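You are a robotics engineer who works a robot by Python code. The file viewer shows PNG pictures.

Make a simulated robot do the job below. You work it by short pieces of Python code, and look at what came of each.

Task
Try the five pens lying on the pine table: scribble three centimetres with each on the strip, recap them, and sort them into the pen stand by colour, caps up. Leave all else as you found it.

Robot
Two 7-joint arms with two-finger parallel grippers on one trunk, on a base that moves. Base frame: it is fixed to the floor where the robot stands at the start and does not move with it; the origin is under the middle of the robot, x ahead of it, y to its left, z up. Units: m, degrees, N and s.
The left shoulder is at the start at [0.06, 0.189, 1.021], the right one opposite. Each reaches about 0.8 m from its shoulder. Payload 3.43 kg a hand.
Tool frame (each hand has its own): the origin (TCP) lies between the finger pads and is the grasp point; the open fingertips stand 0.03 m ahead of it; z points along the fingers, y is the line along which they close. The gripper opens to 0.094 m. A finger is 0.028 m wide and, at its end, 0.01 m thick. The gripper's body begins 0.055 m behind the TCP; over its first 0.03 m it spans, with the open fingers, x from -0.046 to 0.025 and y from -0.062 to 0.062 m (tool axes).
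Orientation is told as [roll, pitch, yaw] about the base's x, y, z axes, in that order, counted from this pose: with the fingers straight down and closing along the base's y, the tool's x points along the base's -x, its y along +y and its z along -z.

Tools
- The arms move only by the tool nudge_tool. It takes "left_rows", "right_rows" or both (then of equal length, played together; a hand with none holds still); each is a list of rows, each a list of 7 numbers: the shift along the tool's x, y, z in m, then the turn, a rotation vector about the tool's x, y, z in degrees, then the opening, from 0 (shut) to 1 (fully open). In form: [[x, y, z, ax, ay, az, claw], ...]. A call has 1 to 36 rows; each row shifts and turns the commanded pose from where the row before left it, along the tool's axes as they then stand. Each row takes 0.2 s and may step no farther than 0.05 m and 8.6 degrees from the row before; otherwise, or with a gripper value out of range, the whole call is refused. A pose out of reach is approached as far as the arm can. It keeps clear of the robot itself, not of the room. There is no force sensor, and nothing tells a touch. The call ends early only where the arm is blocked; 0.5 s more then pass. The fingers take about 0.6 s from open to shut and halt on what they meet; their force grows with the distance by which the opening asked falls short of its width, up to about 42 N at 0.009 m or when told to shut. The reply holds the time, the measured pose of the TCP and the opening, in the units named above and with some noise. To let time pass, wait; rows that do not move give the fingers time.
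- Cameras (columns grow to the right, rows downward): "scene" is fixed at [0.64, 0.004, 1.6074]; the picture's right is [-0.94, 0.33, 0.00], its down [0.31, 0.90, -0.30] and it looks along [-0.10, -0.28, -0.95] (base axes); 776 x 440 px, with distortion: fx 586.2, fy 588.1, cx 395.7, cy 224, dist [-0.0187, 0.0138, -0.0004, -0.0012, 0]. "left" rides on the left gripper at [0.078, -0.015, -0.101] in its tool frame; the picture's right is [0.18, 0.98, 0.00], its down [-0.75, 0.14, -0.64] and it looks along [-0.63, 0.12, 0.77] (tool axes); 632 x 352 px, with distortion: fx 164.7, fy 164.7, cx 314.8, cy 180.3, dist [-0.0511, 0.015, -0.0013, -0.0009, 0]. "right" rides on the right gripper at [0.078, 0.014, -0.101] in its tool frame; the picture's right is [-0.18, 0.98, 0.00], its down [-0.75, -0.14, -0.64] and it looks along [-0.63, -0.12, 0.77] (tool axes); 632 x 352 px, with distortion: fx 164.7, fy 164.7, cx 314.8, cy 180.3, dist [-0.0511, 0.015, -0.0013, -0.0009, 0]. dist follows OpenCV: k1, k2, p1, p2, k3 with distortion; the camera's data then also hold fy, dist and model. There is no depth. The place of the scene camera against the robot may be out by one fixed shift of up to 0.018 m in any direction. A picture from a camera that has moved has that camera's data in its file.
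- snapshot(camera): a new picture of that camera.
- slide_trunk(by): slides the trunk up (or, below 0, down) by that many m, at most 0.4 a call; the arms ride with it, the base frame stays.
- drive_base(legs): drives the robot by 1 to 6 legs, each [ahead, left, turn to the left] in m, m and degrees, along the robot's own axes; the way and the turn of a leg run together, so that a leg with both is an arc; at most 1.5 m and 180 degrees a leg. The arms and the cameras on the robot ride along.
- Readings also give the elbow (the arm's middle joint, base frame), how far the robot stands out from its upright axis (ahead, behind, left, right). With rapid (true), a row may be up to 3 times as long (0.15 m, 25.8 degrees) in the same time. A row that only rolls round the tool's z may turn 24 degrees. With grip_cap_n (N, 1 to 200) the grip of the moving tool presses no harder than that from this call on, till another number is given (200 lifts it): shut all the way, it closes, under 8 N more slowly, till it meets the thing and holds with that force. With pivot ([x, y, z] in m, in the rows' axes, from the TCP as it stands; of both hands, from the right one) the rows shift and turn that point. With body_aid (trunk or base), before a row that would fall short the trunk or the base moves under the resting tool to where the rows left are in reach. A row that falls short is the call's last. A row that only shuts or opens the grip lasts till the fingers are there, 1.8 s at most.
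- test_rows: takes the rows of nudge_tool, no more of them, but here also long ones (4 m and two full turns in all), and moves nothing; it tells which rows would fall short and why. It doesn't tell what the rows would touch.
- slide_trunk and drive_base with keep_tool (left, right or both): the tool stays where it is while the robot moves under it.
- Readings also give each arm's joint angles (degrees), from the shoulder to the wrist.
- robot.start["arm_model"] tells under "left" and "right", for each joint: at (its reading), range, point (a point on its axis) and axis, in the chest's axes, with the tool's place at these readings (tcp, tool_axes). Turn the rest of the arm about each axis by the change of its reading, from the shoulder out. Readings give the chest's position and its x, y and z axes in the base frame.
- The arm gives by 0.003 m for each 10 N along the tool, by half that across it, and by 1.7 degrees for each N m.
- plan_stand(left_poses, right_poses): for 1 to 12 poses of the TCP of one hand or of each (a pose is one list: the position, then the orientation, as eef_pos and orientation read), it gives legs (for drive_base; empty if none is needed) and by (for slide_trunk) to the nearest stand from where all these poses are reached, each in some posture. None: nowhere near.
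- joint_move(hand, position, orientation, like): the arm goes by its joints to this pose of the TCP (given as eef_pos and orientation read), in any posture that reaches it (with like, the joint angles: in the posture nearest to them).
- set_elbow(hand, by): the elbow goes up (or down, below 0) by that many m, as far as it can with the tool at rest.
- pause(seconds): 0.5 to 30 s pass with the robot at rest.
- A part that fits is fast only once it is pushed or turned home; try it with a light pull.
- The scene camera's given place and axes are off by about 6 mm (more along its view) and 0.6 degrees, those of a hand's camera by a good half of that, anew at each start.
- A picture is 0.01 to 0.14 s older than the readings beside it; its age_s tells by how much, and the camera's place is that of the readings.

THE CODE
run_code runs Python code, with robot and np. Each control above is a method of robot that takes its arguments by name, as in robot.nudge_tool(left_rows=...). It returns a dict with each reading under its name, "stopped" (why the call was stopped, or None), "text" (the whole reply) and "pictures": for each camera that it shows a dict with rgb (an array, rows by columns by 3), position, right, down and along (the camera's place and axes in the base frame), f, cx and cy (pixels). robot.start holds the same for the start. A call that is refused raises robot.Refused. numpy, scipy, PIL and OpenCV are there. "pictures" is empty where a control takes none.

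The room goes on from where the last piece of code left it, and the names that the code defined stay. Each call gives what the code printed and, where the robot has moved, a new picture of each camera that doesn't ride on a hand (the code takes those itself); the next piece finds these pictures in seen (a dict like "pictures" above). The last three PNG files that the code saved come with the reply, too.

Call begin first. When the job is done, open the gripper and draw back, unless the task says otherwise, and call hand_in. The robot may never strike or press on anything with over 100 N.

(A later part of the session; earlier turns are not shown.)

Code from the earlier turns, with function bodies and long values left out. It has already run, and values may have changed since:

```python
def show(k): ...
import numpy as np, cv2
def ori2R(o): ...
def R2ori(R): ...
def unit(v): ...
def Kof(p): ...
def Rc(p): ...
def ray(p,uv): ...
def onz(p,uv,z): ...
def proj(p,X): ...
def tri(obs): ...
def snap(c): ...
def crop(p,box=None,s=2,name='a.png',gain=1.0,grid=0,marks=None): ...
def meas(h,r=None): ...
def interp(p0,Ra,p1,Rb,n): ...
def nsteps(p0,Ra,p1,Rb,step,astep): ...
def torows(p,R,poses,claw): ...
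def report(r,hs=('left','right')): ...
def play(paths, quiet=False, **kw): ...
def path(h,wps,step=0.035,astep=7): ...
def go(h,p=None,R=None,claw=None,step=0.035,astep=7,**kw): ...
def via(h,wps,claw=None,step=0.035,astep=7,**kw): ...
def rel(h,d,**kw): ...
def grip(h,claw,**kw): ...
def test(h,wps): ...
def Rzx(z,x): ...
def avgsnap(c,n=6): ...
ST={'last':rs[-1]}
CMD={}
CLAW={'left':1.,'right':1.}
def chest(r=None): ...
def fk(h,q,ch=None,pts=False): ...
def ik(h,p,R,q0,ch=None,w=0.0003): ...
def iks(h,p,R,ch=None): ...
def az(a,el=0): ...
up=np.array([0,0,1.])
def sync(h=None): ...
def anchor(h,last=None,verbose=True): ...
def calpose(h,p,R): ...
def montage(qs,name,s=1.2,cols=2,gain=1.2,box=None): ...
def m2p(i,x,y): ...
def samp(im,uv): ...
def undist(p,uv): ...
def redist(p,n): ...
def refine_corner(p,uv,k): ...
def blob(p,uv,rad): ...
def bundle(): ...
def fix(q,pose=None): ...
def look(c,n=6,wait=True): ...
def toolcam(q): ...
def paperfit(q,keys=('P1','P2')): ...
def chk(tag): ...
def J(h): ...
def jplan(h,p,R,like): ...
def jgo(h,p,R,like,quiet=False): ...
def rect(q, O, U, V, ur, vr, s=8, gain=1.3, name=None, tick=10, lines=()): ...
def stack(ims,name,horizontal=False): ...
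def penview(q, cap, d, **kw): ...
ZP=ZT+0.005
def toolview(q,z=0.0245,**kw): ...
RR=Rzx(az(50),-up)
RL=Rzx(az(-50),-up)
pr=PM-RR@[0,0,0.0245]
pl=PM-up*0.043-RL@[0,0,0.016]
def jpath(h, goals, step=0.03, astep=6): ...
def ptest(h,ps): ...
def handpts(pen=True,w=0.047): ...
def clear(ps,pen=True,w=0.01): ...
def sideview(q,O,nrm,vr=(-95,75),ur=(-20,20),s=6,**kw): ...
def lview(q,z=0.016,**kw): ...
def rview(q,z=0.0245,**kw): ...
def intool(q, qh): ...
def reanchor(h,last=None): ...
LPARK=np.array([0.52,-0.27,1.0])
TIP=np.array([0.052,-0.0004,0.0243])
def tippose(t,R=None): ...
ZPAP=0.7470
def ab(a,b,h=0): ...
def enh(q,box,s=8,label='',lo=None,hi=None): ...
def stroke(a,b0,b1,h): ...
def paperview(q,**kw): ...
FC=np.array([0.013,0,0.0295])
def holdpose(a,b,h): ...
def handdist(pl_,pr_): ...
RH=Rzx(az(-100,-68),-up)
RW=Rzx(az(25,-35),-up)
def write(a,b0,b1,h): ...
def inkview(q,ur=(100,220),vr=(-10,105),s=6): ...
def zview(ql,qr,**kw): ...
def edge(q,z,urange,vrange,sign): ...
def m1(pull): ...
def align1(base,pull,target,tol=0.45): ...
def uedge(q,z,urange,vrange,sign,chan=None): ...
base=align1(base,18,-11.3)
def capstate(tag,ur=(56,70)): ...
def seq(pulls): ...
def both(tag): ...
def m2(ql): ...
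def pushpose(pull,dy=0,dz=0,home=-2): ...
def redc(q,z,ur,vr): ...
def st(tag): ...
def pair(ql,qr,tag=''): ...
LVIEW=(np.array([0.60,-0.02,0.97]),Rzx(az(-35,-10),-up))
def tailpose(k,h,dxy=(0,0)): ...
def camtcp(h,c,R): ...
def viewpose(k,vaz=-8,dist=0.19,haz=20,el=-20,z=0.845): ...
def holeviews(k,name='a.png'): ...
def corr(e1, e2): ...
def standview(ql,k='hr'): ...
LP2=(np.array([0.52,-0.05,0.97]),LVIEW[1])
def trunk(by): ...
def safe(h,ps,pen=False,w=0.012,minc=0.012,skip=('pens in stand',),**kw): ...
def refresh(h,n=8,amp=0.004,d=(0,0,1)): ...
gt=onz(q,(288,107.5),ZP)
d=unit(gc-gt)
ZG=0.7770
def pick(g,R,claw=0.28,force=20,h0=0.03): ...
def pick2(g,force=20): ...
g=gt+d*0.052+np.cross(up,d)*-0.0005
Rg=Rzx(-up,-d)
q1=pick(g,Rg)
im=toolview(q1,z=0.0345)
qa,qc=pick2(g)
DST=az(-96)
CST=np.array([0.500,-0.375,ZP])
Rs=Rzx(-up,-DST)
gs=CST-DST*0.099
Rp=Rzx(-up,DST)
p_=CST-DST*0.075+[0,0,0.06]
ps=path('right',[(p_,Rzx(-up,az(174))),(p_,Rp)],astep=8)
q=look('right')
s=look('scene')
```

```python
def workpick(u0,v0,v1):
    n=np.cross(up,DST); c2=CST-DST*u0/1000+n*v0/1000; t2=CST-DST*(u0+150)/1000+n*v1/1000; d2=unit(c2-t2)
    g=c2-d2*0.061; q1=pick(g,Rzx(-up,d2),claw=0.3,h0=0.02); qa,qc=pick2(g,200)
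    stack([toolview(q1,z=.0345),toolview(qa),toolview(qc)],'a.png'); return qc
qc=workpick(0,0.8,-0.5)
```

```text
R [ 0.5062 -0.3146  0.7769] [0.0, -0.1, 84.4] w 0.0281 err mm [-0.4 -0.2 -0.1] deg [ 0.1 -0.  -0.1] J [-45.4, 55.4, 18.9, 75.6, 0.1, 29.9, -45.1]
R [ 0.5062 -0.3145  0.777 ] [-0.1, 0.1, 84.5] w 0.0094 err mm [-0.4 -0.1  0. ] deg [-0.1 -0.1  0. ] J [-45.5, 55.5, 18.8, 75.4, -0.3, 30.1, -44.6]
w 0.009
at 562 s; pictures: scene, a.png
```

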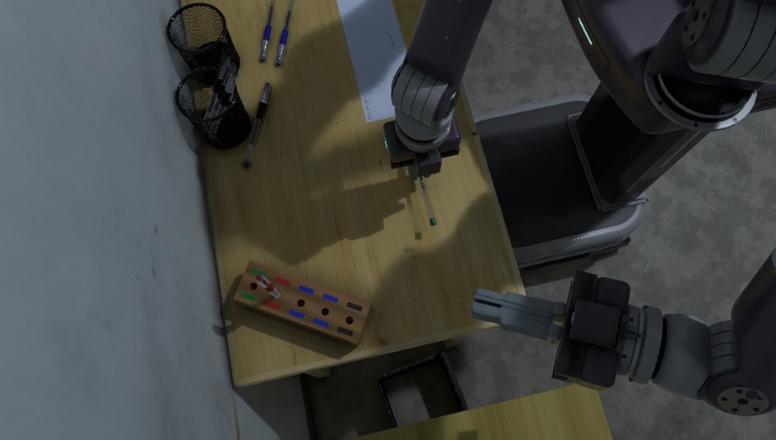

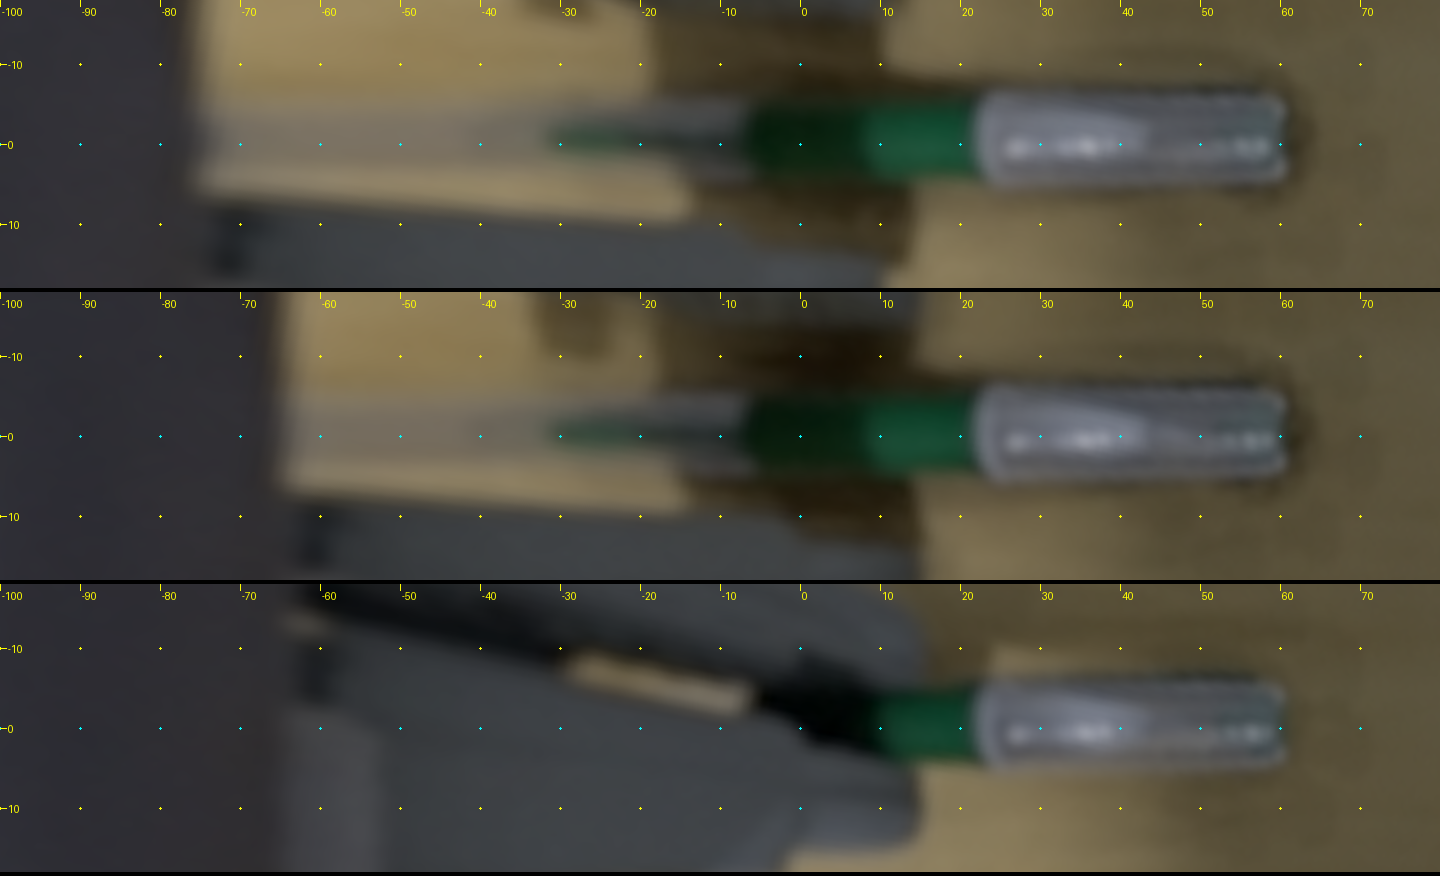

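```python
def tocap():
    go('right',[0.50,-0.40,0.93],quiet=True)
    ps=jpath('right',[[-30,15,22,112,0,20,-20],[-22,15,25,120,0,-25,0],[-18,20,35,115,0,-60,0],(pr+[0,0,0.02],RR,[-10,33,29,119,-46,-91,-1])]); safe('right',ps,pen=True)
    go('right',pr,step=0.004,quiet=True)
    CLAW['left']=0.4
    ps=path('left',[(LPARK,RL),(pl-RL@[0,0,0.045],RL)]); safe('left',ps,skip=())
    refresh('left',6,0.003); refresh('right',6,0.003)
    go('right',pr,RR,step=0.002,quiet=True); go('left',pl-RL@[0,0,0.04],RL,step=0.002,quiet=True)
    ql=look('left',10); qr=look('right',10)
    stack([lview(ql,z=0.056,gain=1.5),rview(qr,gain=1.5),zview(ql,qr)],'a.png'); return ql,qr
ql,qr=tocap()
```

```text
jpath 26 [-10.  33.  25. 118. -46. -88.   3.] tcp [ 0.492 -0.502  0.932] [ 0.62  -0.408  1.02 ] cam min z 0.919
every row is in reach {'table': 0.149, 'wall': 0.14, 'cups': 0.077, 'stand': 0.238, 'pens in stand': 0.236} hands 0.267
R [ 0.574  -0.4293  1.0219] [-77.5, -89.7, 127.1] w 0.009 err mm [-0.3 -0.5  1.9] deg [-0.2 -0.2 -0.4] J [-10.2, 33.7, 30.1, 114.1, -45.6, -88.6, 1.1]
every row is in reach {'table': 0.105, 'wall': 0.238, 'cups': 0.177, 'stand': 0.171, 'pens in stand': 0.148} hands 0.025
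L [ 0.5504 -0.3626  0.9563] [-106.3, -89.8, 56.1] w 0.0382 err mm [-0.4  0.7 -0.7] deg [-0.2  0.1 -0.2] J [12.7, 9.1, 83.0, 85.3, -56.9, -88.6, 2.4]
anchor left 6 mm [-0.52  0.05  0.92] sd [0.58 0.44 0.69] deg [-0.124  0.134 -0.167]
anchor right 6 mm [-0.65 -0.45  0.23] sd [1.32 0.79 0.71] deg [-0.268 -0.128 -0.3  ]
at 588 s; pictures: scene, a.png
```

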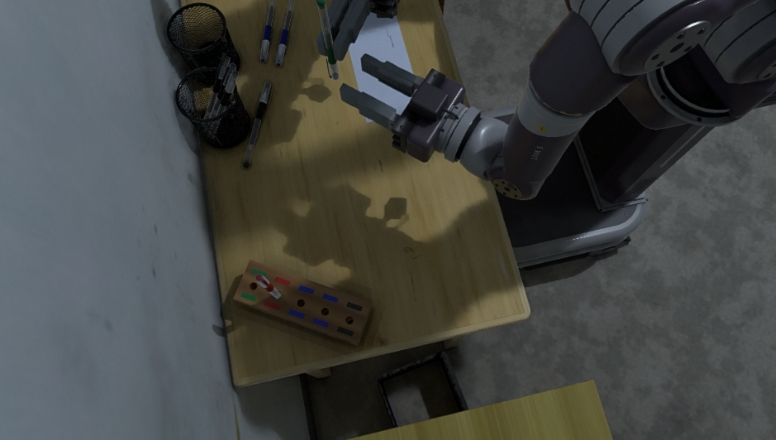

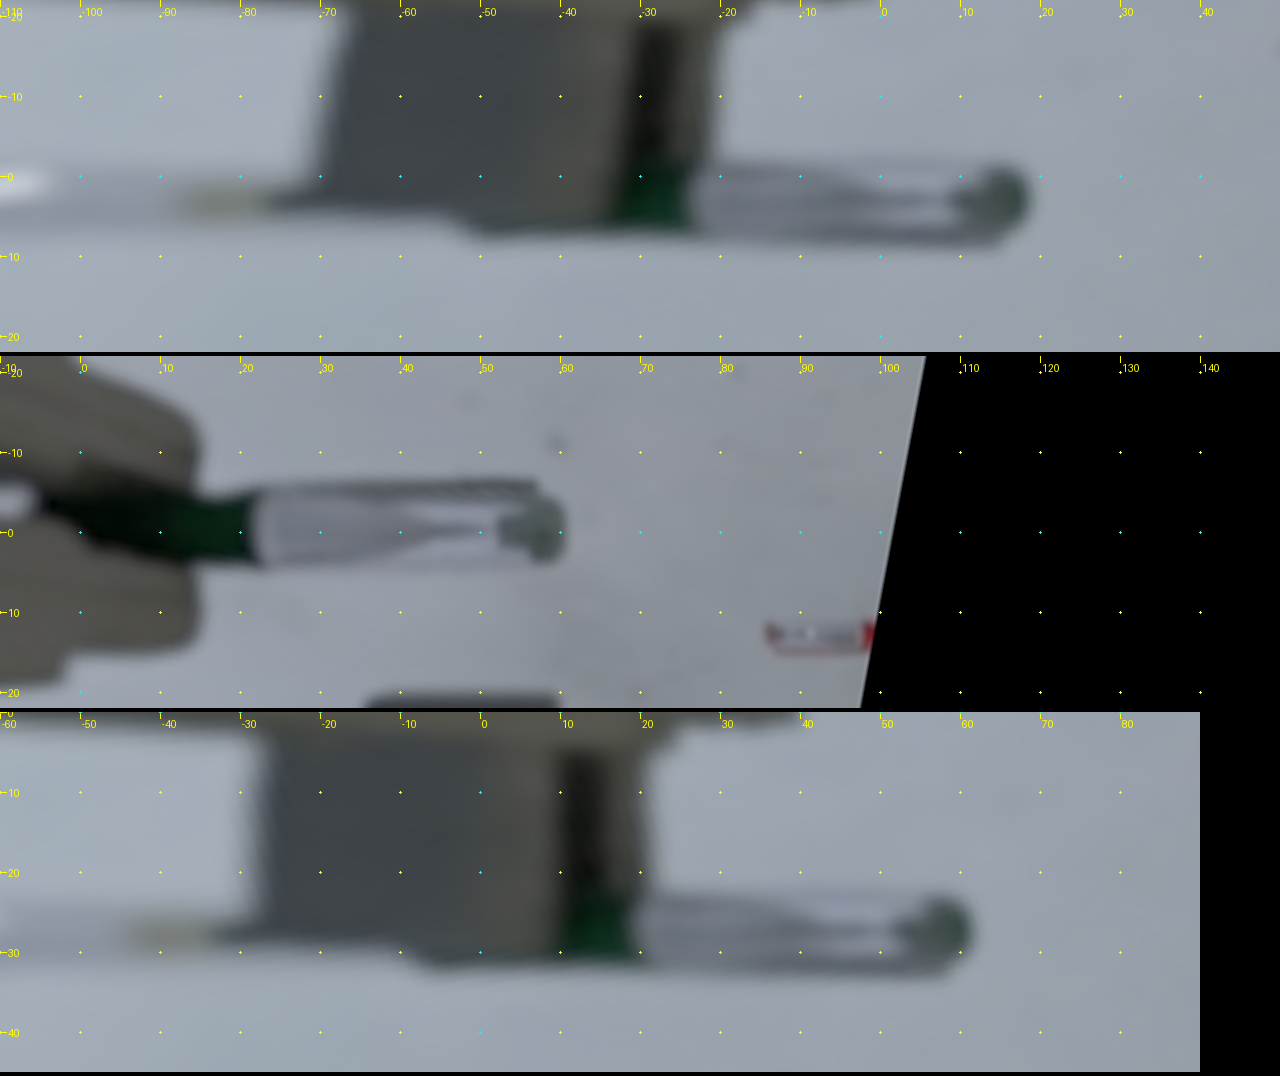

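```python
ql_shallow=ql
go('left',LPARK,quiet=True); go('left',*LP2,quiet=True) if False else None
go('left',[0.52,-0.05,1.04],LVIEW[1],quiet=True)
g=CST-DST*0.061
ps=jpath('right',[[-18,20,40,112,0,-60,0],[-22,15,25,120,0,-25,0],[-30,15,22,112,0,20,-20],([g[0],g[1],0.86],Rp,[-40,40,25,85,0,35,-45])]); safe('right',ps,pen=True)
go('right',[g[0],g[1],0.79],step=0.015,quiet=True)
go('right',[g[0],g[1],0.7785],step=0.002)
grip('right',0.22)
for z in (0.777,0.776,0.775): go('right',[g[0],g[1],z],step=0.001)
qa=look('right')
grip('right',0.0,grip_cap_n=20); grip('right',0.0,grip_cap_n=200)
rel('right',[0,0,0.03],step=0.006); qc=look('right')
stack([toolview(qa),toolview(qc)],'a.png')
```

```text
jpath 26 [-45.  41.  25.  75.   0.  39. -45.] tcp [ 0.492 -0.506  0.86 ] [ 0.616 -0.314  0.994] cam min z 0.899
every row is in reach {'table': 0.083, 'wall': 0.143, 'cups': 0.066, 'stand': 0.153, 'pens in stand': 0.168} hands 0.187
R [ 0.5054 -0.3125  0.8604] [0.1, -0.2, 84.3] w 0.009 err mm [-1.   1.8  0.4] deg [0.2 0.1 0.3] J [-45.6, 48.7, 7.8, 86.8, 0.4, 36.5, -45.0]
R [ 0.5039 -0.3123  0.7802] [0.1, -0.1, 84.3] w 0.009 err mm [-2.5  2.   1.7] deg [0.1 0.1 0.3] J [-45.6, 58.8, 10.8, 81.2, 0.4, 29.0, -44.9]
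R [ 0.506  -0.3138  0.779 ] [0.2, -0.1, 84.3] w 0.0211 err mm [-0.4  0.5  0.5] deg [0.1 0.2 0.3] J [-45.5, 58.9, 10.8, 81.1, 0.5, 29.2, -45.0]
R [ 0.5063 -0.313   0.7766] [0.2, -0.1, 84.2] w 0.0211 err mm [-0.1  1.3 -0.4] deg [0.1 0.2 0.2] J [-45.5, 59.4, 10.7, 80.6, 0.5, 29.3, -45.1]
R [ 0.506  -0.3139  0.7762] [0.2, -0.2, 84.2] w 0.0211 err mm [-0.4  0.4  0.2] deg [0.2 0.2 0.2] J [-45.5, 59.5, 10.8, 80.6, 0.4, 29.1, -45.1]
R [ 0.5068 -0.3131  0.7752] [0.2, -0.2, 84.2] w 0.0211 err mm [0.4 1.2 0.2] deg [0.2 0.2 0.2] J [-45.4, 59.6, 10.8, 80.5, 0.4, 29.2, -45.1]
R [ 0.5075 -0.3135  0.7749] [-0.1, 0.3, 84.2] w 0.0097 err mm [ 1.1  0.8 -0.1] deg [-0.3 -0.1  0.2] J [-45.6, 59.5, 10.8, 80.6, -0.4, 29.1, -44.3]
R [ 0.5073 -0.3134  0.7749] [-0.1, 0.3, 84.2] w 0.0094 err mm [ 0.9  0.9 -0.1] deg [-0.3 -0.1  0.2] J [-45.6, 59.5, 10.8, 80.6, -0.3, 29.1, -44.2]
R [ 0.5067 -0.3134  0.8066] [-0.1, 0.3, 84.2] w 0.0093 err mm [0.3 0.9 1.6] deg [-0.3 -0.1  0.2] J [-45.7, 55.0, 10.3, 83.0, -0.4, 31.6, -44.2]
at 606 s; pictures: scene, a.png
```

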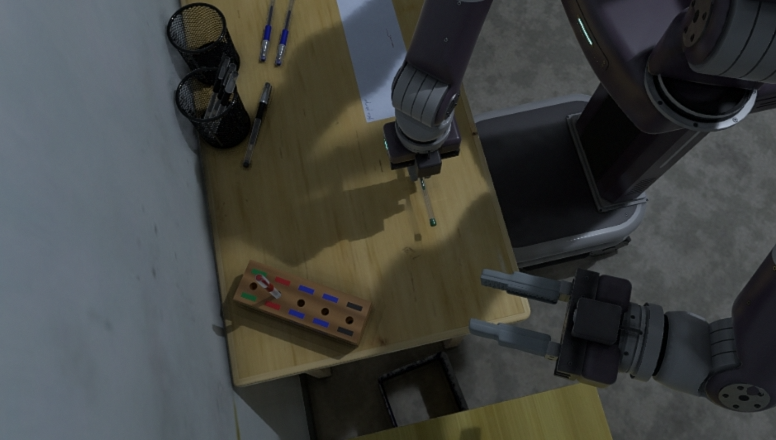

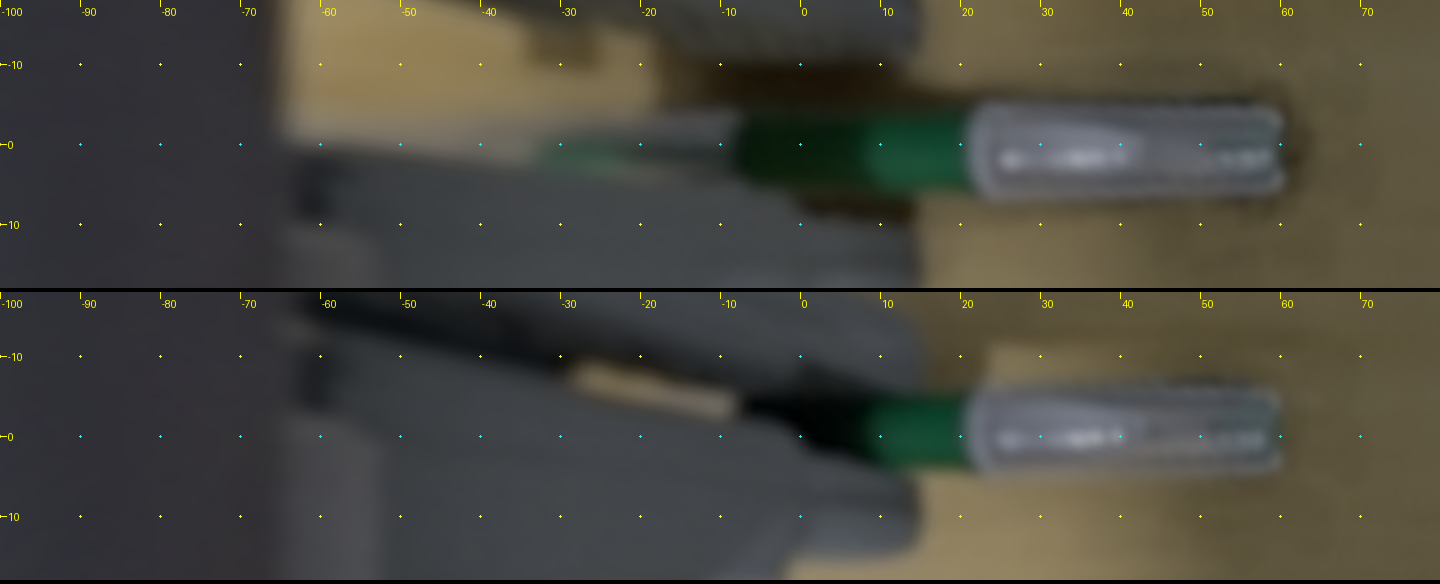

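```python
ZG=0.7752
ql,qr=tocap()
```

```text
jpath 26 [-10.  33.  25. 118. -46. -87.   3.] tcp [ 0.492 -0.501  0.932] [ 0.62  -0.407  1.02 ] cam min z 0.919
every row is in reach {'table': 0.148, 'wall': 0.141, 'cups': 0.077, 'stand': 0.237, 'pens in stand': 0.235} hands 0.266
R [ 0.5759 -0.4284  1.0196] [50.2, -89.8, 0.1] w 0.0095 err mm [ 1.6  0.4 -0.4] deg [0.  0.2 0.3] J [-10.1, 26.9, 35.8, 111.0, -46.3, -85.5, 4.7]
every row is in reach {'table': 0.105, 'wall': 0.238, 'cups': 0.177, 'stand': 0.171, 'pens in stand': 0.148} hands 0.025
L [ 0.5495 -0.3652  0.9595] [36.5, -89.9, -86.1] w 0.0382 err mm [-1.3 -1.9  2.5] deg [0.1 0.  0.4] J [11.9, 7.7, 79.1, 90.9, -55.7, -88.6, 1.8]
anchor left 6 mm [-0.04  0.07  0.73] sd [0.57 0.89 0.94] deg [0.082 0.006 0.283]
anchor right 6 mm [ 0.21 -0.03  0.98] sd [0.54 0.53 1.1 ] deg [0.024 0.249 0.15 ]
at 632 s; pictures: scene, a.png
```

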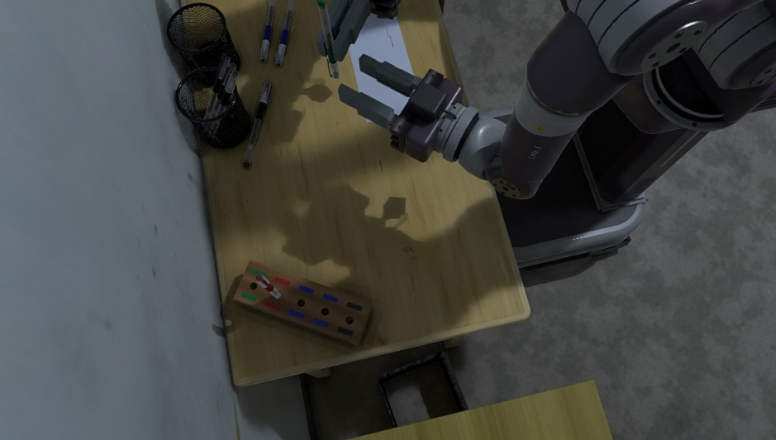

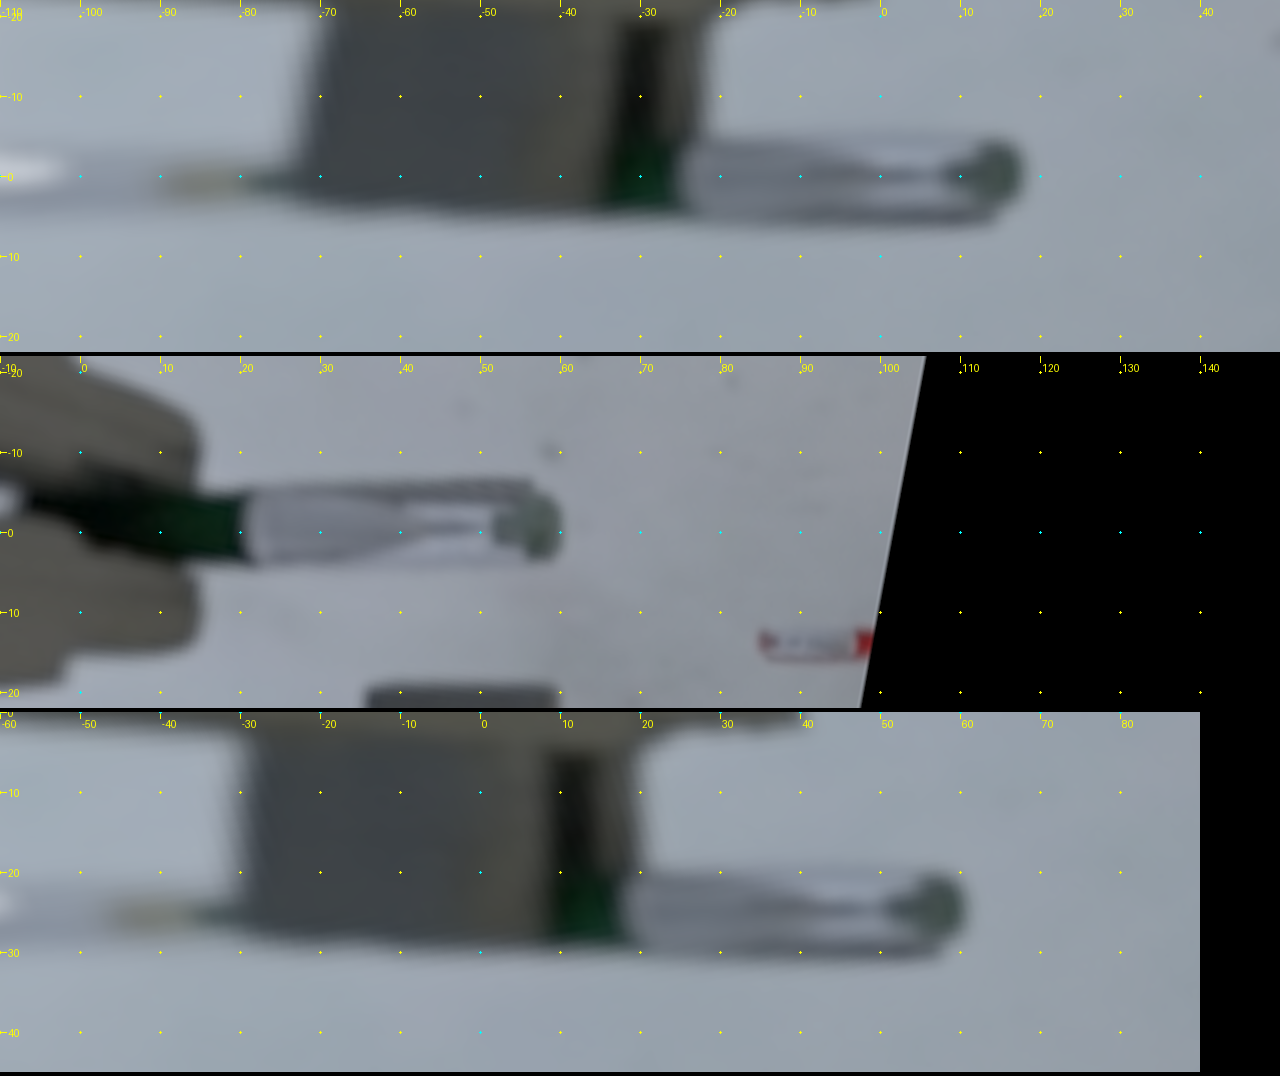

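```python
def darkc(q,z,ur,vr):
    a,us,vs=rect(toolcam(q),[0,0,z],[1,0,0],[0,1,0],ur,vr,s=10,name='raw'); g=a[...,1]+a[...,0]; w=np.percentile(g,90)-g; w=np.clip(w-0.55*w.max(),0,None)
    return np.array([(w.sum(0)*us).sum(),(w.sum(1)*vs).sum()])/w.sum()
def around(dy):
    global base
    base=pl+RL@[0,dy/1000,0]
    go('left',base,RL,step=0.005,claw=0.3,quiet=True)
    for it in range(5):
        qr=look('right'); ql=look('left',6,False); m=edge(qr,.0245,(25,45),(-22,-3),-1); c=darkc(ql,.018,(14.5,24),(-8,8))
        e1=m+12.6; e2=c[1]+0.9; print('m1',m,'cap in left',c.round(2))
        if abs(e1)<0.9 and abs(e2)<0.45: break
        base=base+RL@[0,e2*0.001,e1*0.0008]; go('left',base,step=0.001,quiet=True)
    stack([pair(ql,qr)],'a.png'); return ql,qr
ql,qr=around(0.9)
```

```text
m1 -15.09 cap in left [15.98 -0.17]
m1 -13.24 cap in left [16.1  -1.21]
at 637 s; pictures: scene, a.png
```

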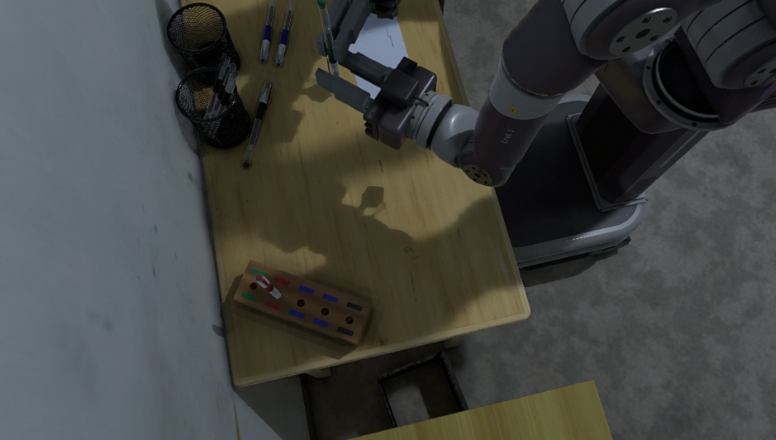

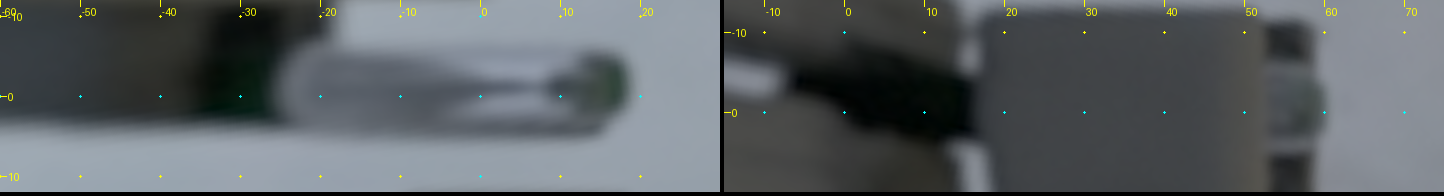

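```python
REF={}
def state(show=None):
    ql=look('left'); qr=look('right',6,False)
    f=uedge(qr,.0245,(12,70),(-9.5,-8),-1) if False else None
    return ql,qr
def capend(qr,guess): return uedge(qr,.0245,(guess-2.5,guess+5),(-3,2),1)
def uncap(dz=0.002):
    global base
    base=base+[0,0,dz]; go('left',base,step=0.001,quiet=True)
    grip('left',0.0,grip_cap_n=35)
    ql,qr=state(); REF.update(ql=ql,qr=qr,end=capend(qr,60),m1=edge(qr,.0245,(30,45),(-22,-3),-1),m2=m2(ql),base=base.copy(),r=tuple(CMD['right']))
    print('ref',{k:REF[k] for k in('end','m1','m2')},darkc(ql,.018,(14.5,24),(-6,4)),darkc(qr,.0245,(57.5,64),(-8,6)))
    ims=[pair(ql,qr,'closed')]
    go('left',base-up*0.012,step=0.0015); ql,qr=state(); ims.append(pair(ql,qr,'12'))
    go('left',base-up*0.030,step=0.003); ql,qr=state(); REF.update(ql30=ql,qr30=qr); ims.append(pair(ql,qr,'30'))
    stack(ims,'a.png'); rview(qr,gain=1.5,name='b.png')
uncap()
```

```text
L [ 0.5789 -0.3962  0.9571] [-167.7, -89.9, 117.7] w 0.0115 err mm [-0.8 -1.  -1.9] deg [-0.1 -0.  -0. ] J [4.6, 11.7, 76.3, 86.0, -48.7, -86.1, 4.5]
ref {'end': 60.14, 'm1': -12.72, 'm2': 3.8} [17.4187 -0.9117] [58.3492 -0.2743]
L [ 0.5785 -0.3953  0.9471] [173.4, -89.8, 136.5] w 0.0102 err mm [-1.2 -0.1  0.1] deg [-0.1 -0.1 -0.1] J [4.6, 14.5, 76.8, 83.7, -48.9, -86.8, 3.7]
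L [ 0.5762 -0.3961  0.9272] [-178.1, -90.0, 127.8] w 0.0102 err mm [-3.5 -0.9 -1.8] deg [-0.  -0.  -0.3] J [4.4, 18.5, 77.6, 80.5, -48.6, -88.0, 2.4]
at 644 s; pictures: scene, a.png, b.png
```

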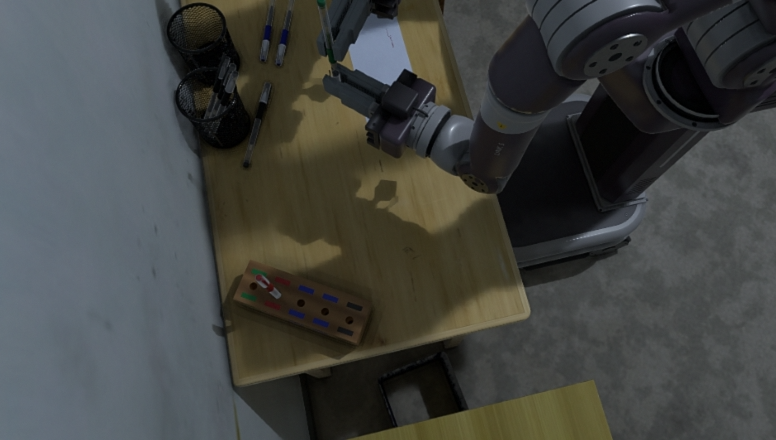

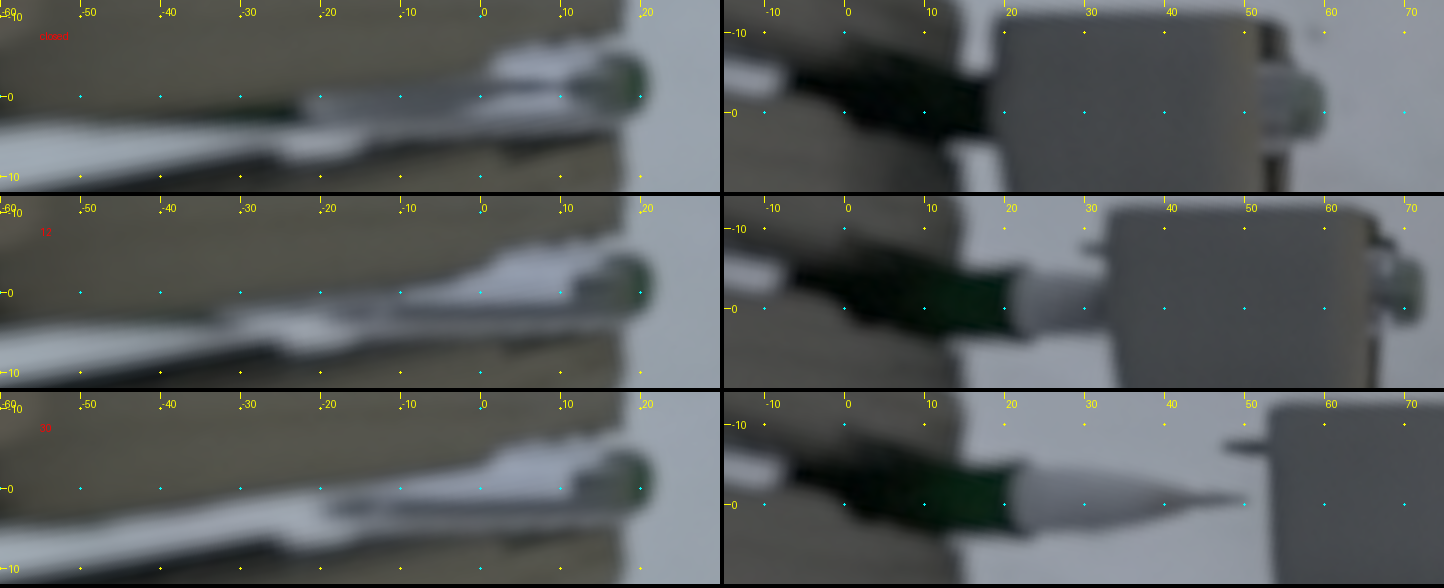

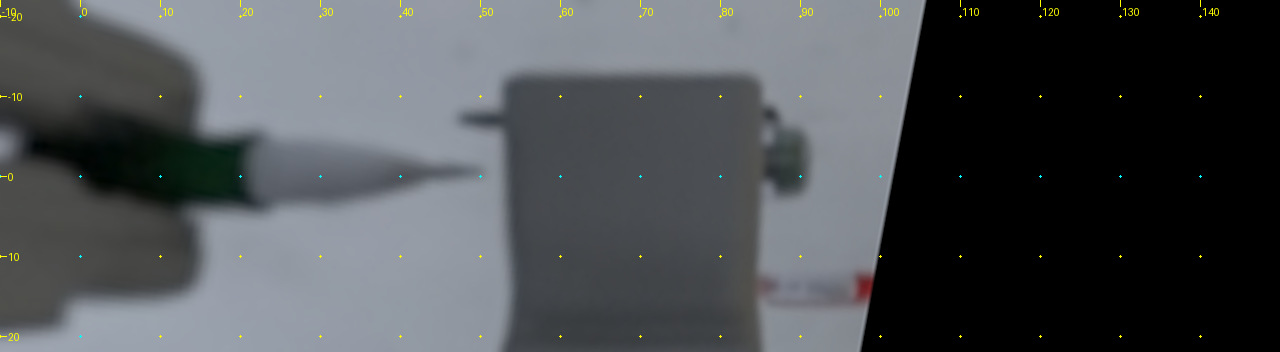

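```python
def towrite(a):
    go('left',base-up*0.045,step=0.005,quiet=True)
    go('left',base-up*0.045-RL@[0,0,0.04],step=0.01,quiet=True)
    go('left',LPARK,quiet=True)
    safe('right',path('right',[(tippose(ab(a,185,70)),RW),(tippose(ab(a,185,35)),RW)]),pen=True)
    ah=min(max(a,25),65)
    safe('left',path('left',[(holdpose(ah,0,110),RH),(holdpose(ah,25,20),RH)]),skip=())
    refresh('left',6,0.003); refresh('right',8,0.003)
    go('left',holdpose(ah,25,4),RH,step=0.004,quiet=True)
    for h in (0,-2,-4):
        go('left',holdpose(ah,25,h),step=0.001,quiet=True); p,R=meas('left'); print('hold',h,round(((p+R@FC)[2]-ZPAP)*1000,1))
    return ah
def write(a,b0,b1,h,step=0.002):
    go('right',tippose(ab(a,b0,10)),RW,step=0.02,quiet=True)
    go('right',tippose(ab(a,b0,2)),step=0.002,quiet=True)
    go('right',tippose(ab(a,b0,h)),step=0.001,quiet=True); hs=[]
    p,R=meas('right'); hs.append(float(round(((p+R@TIP)[2]-ZPAP)*1000,1)))
    go('right',tippose(ab(a,b1,h)),step=step,quiet=True); p,R=meas('right'); hs.append(float(round(((p+R@TIP)[2]-ZPAP)*1000,1)))
    go('right',tippose(ab(a,b1,8)),step=0.002,quiet=True); print('tip heights',hs)
    go('right',tippose(ab(a,205,35)),quiet=True)
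    q=look('right',10); s=look('scene',10,False)
    stack([inkview(q),inkview(s)],'a.png',True); stack([paperview(q),rview(q,gain=1.5)],'b.png')
TIP=np.array([0.0512,-0.0004,0.0240])
ah=towrite(33)
write(33,134,172,-3.3)
```

```text
every row is in reach {'table': 0.027, 'wall': 0.218, 'cups': 0.128, 'stand': 0.295, 'pens in stand': 0.29} hands 0.126
R [ 0.4836 -0.6009  0.8375] [-0.3, -55.0, 25.1] w 0.0095 err mm [-0.8 -0.9 -0.2] deg [-0.2 -0.1 -0.1] J [13.2, 32.4, 48.5, 118.4, -37.3, -69.8, -14.3]
every row is in reach {'table': 0.019, 'wall': 0.258, 'cups': 0.15, 'stand': 0.179, 'pens in stand': 0.161} hands 0.096
L [ 0.493  -0.4477  0.7984] [0.3, -22.0, -100.2] w 0.0102 err mm [ 1.  -1.4 -0.8] deg [-0.  -0.3 -0.1] J [-17.9, 28.5, 49.5, 86.6, -112.8, -23.2, 39.5]
anchor left 6 mm [-0.93 -1.   -1.74] sd [1.1 0.7 0.9] deg [-0.133 -0.18  -0.002]
anchor right 8 mm [-0.7  -0.36 -1.34] sd [0.98 0.76 0.64] deg [-0.065 -0.03  -0.065]
hold 0 1.6
hold -2 -1.0
hold -4 -1.1
tip heights [-3.3, -1.0]
at 679 s; pictures: scene, a.png, b.png
```

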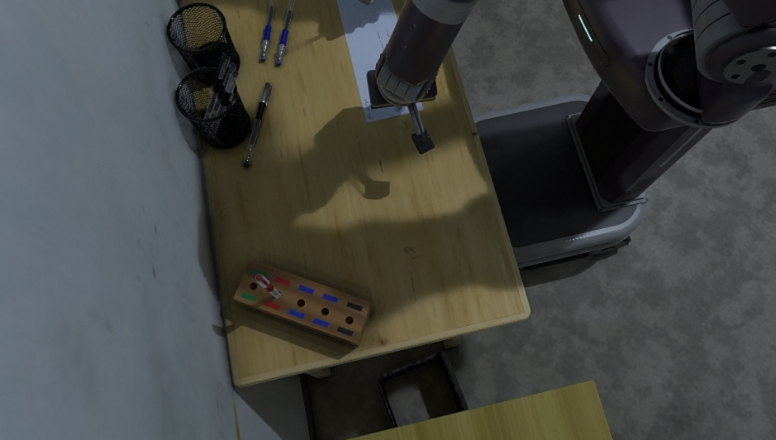

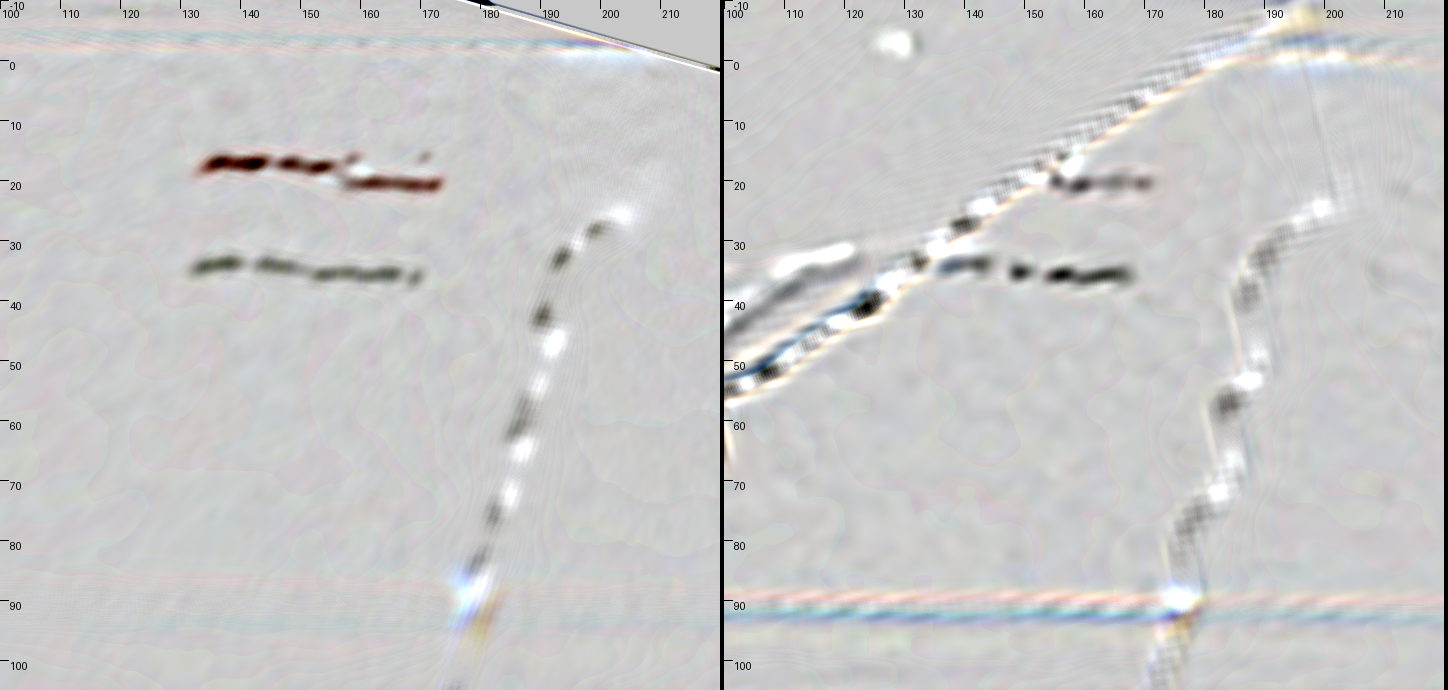

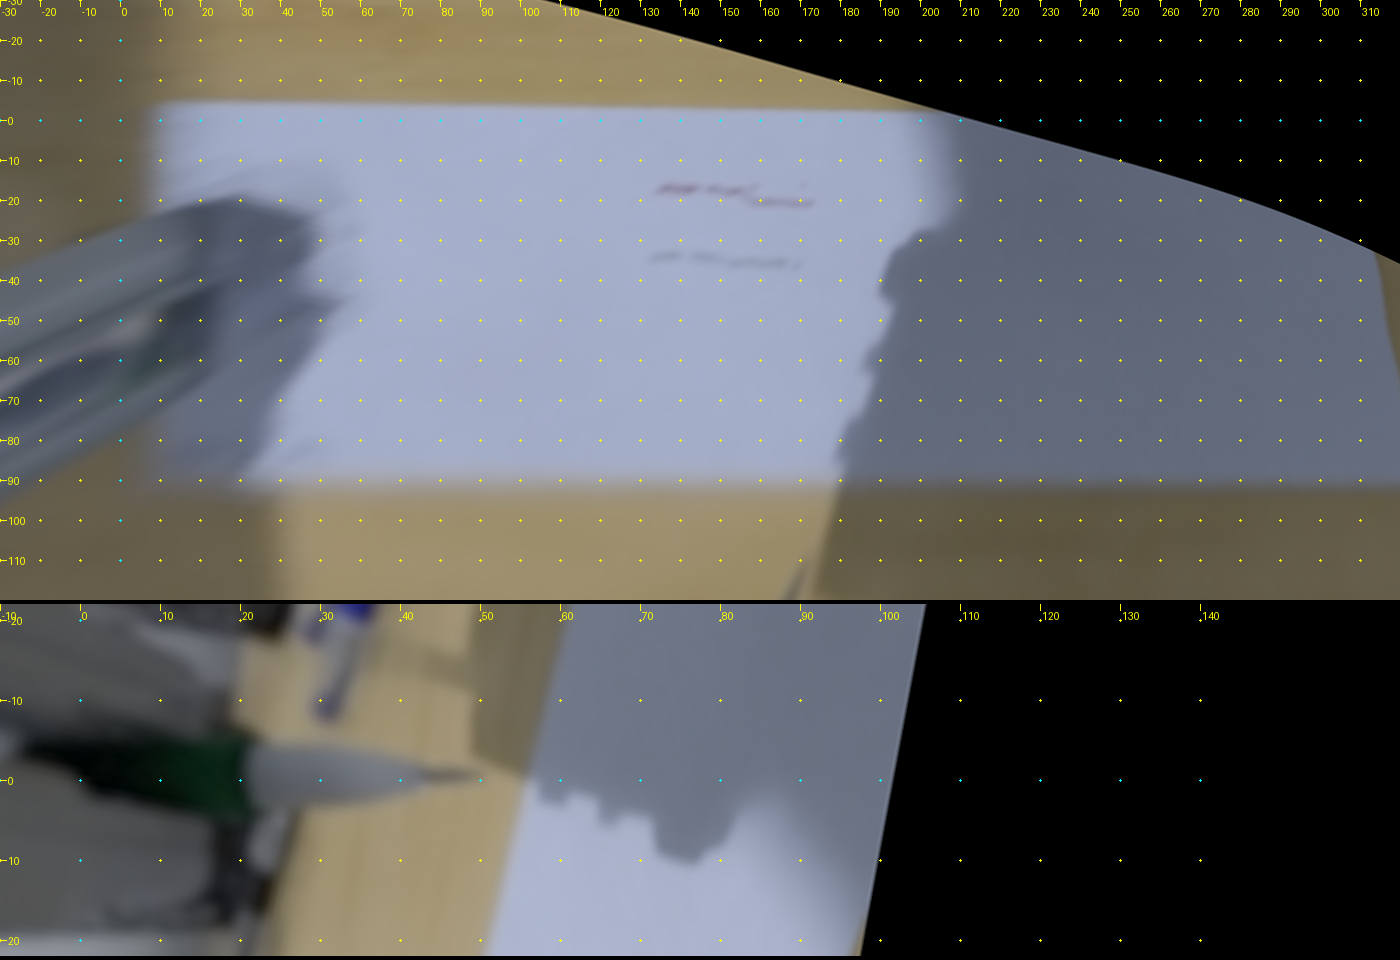

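```python
def needle(ql,z,ur,vr=(-9,9)):
    a,us,vs=rect(toolcam(ql),[0,0,z],[1,0,0],[0,1,0],ur,vr,s=10,name='raw'); g=a.mean((1,2)); w=np.percentile(g,70)-g; w=np.clip(w-0.4*w.max(),0,None)
    return float((w*vs).sum()/w.sum())
def backtocap(ah):
    global base
    go('left',holdpose(ah,25,10),step=0.003,quiet=True)
    safe('left',path('left',[(holdpose(ah,0,110),RH),(LPARK,RL)]),skip=())
    safe('right',path('right',[(CMD['right'][0]+[0,0,0.05],None),(pr+[0,0,0.02],RR)]),pen=True)
    go('right',pr,step=0.004,quiet=True)
    base=REF['base'].copy()
    go('left',base-RL@[0,0,0.04]+[0,0,0.02],quiet=True)
    refresh('left',6,0.003); refresh('right',6,0.003); go('right',pr,RR,step=0.002,quiet=True)
    for it in range(5):
        go('left',base-RL@[0,0,0.04]+[0,0,0.02],RL,step=0.001,quiet=True)
        ql=look('left'); v=needle(ql,0.059,(14,24)); print('needle y',round(v,2))
        if abs(v+0.7)<0.5: break
        base=base+RL@[0,(v+0.7)/1000,0]
    qr=look('right'); stack([lview(ql,z=0.059,gain=1.5),rview(qr,gain=1.5)],'a.png')
backtocap(ah)
```

```text
every row is in reach {'table': 0.043, 'wall': 0.258, 'cups': 0.152, 'stand': 0.179, 'pens in stand': 0.159} hands 0.119
L [ 0.5193 -0.2698  1.0018] [99.3, -89.8, -149.5] w 0.0105 err mm [-0.7  0.2  1.8] deg [ 0.1 -0.2 -0.2] J [37.3, 6.4, 66.2, 103.8, -81.3, -89.5, 3.2]
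every row is in reach {'table': 0.052, 'wall': 0.209, 'cups': 0.134, 'stand': 0.288, 'pens in stand': 0.268} hands 0.108
R [ 0.5755 -0.4293  1.0194] [-87.7, -89.8, 137.5] w 0.0095 err mm [ 1.2 -0.5 -0.6] deg [-0.1 -0.1 -0.2] J [-10.3, 26.1, 36.2, 111.1, -45.7, -85.4, 4.5]
anchor left 6 mm [0.51 0.34 1.88] sd [0.82 0.52 0.66] deg [ 0.194 -0.157 -0.067]
anchor right 6 mm [ 0.53  0.72 -0.35] sd [1.08 0.8  1.04] deg [-0.115 -0.12  -0.133]
needle y -1.34
needle y -0.84
at 703 s; pictures: scene, a.png
```

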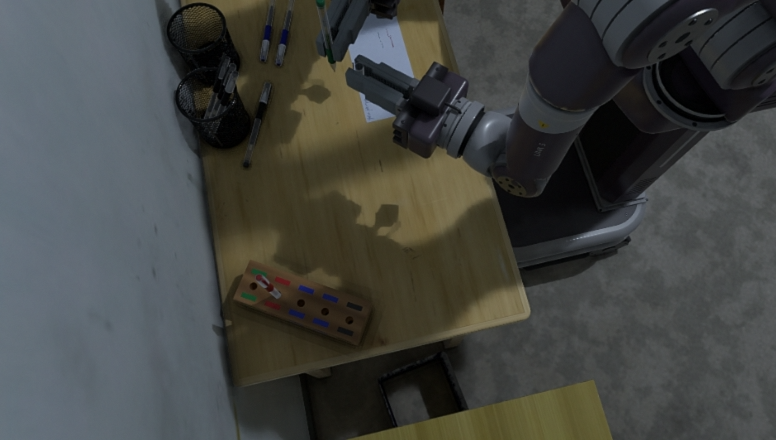

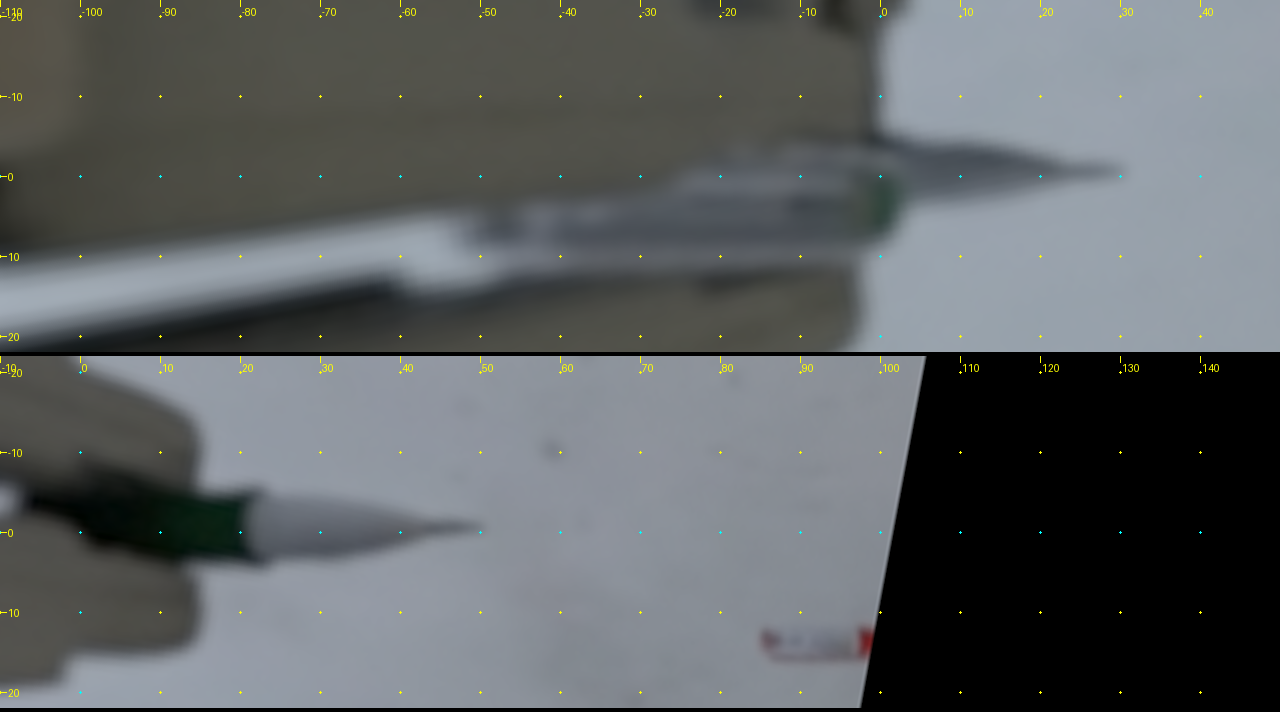

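```python
def endv(qr,pull):
    u=REF['end']+pull; ce=uedge(qr,.0245,(u-4.5,u+6),(-3,2),1)
    a,us,vs=rect(toolcam(qr),[0,0,.0245],[1,0,0],[0,1,0],(ce-3.0,ce-1.0),(-9,8),s=10,name='raw'); g=a[...,:2].mean((1,2)); w=np.percentile(g,85)-g; w=np.clip(w-0.3*w.max(),0,None); w=np.minimum(w,0.5*w.max())
    return ce,round(float((w*vs).sum()/w.sum()),2)
def under(target):
    global base
    go('left',base-RL@[0,0,0.04]-up*0.045,step=0.012,quiet=True)
    go('left',base-up*0.045,step=0.005,quiet=True)
    base=align1(base,45,target,0.8)
    go('left',base-up*0.032,step=0.003,quiet=True)
    base=align1(base,32,target,0.5)
    ql,qr=state(); print('end',endv(qr,32),'then',endv(REF['qr30'],30),edge(REF['qr30'],.0245,(60,76),(-22,-3),-1),'home',endv(REF['qr'],0),ST['last']['left_grip_width'])
    stack([rview(REF['qr30'],gain=1.5),rview(qr,gain=1.5),pair(REF['ql30'],REF['qr30']),pair(ql,qr)],'a.png')
under(-11.5)
```

```text
m1 -12.98  m1 -11.16
  m1 -11.12
end (93.64, -0.45) then (90.9, -1.73) -12.82 home (60.14, -0.52) 0.0105
at 711 s; pictures: scene, a.png
```

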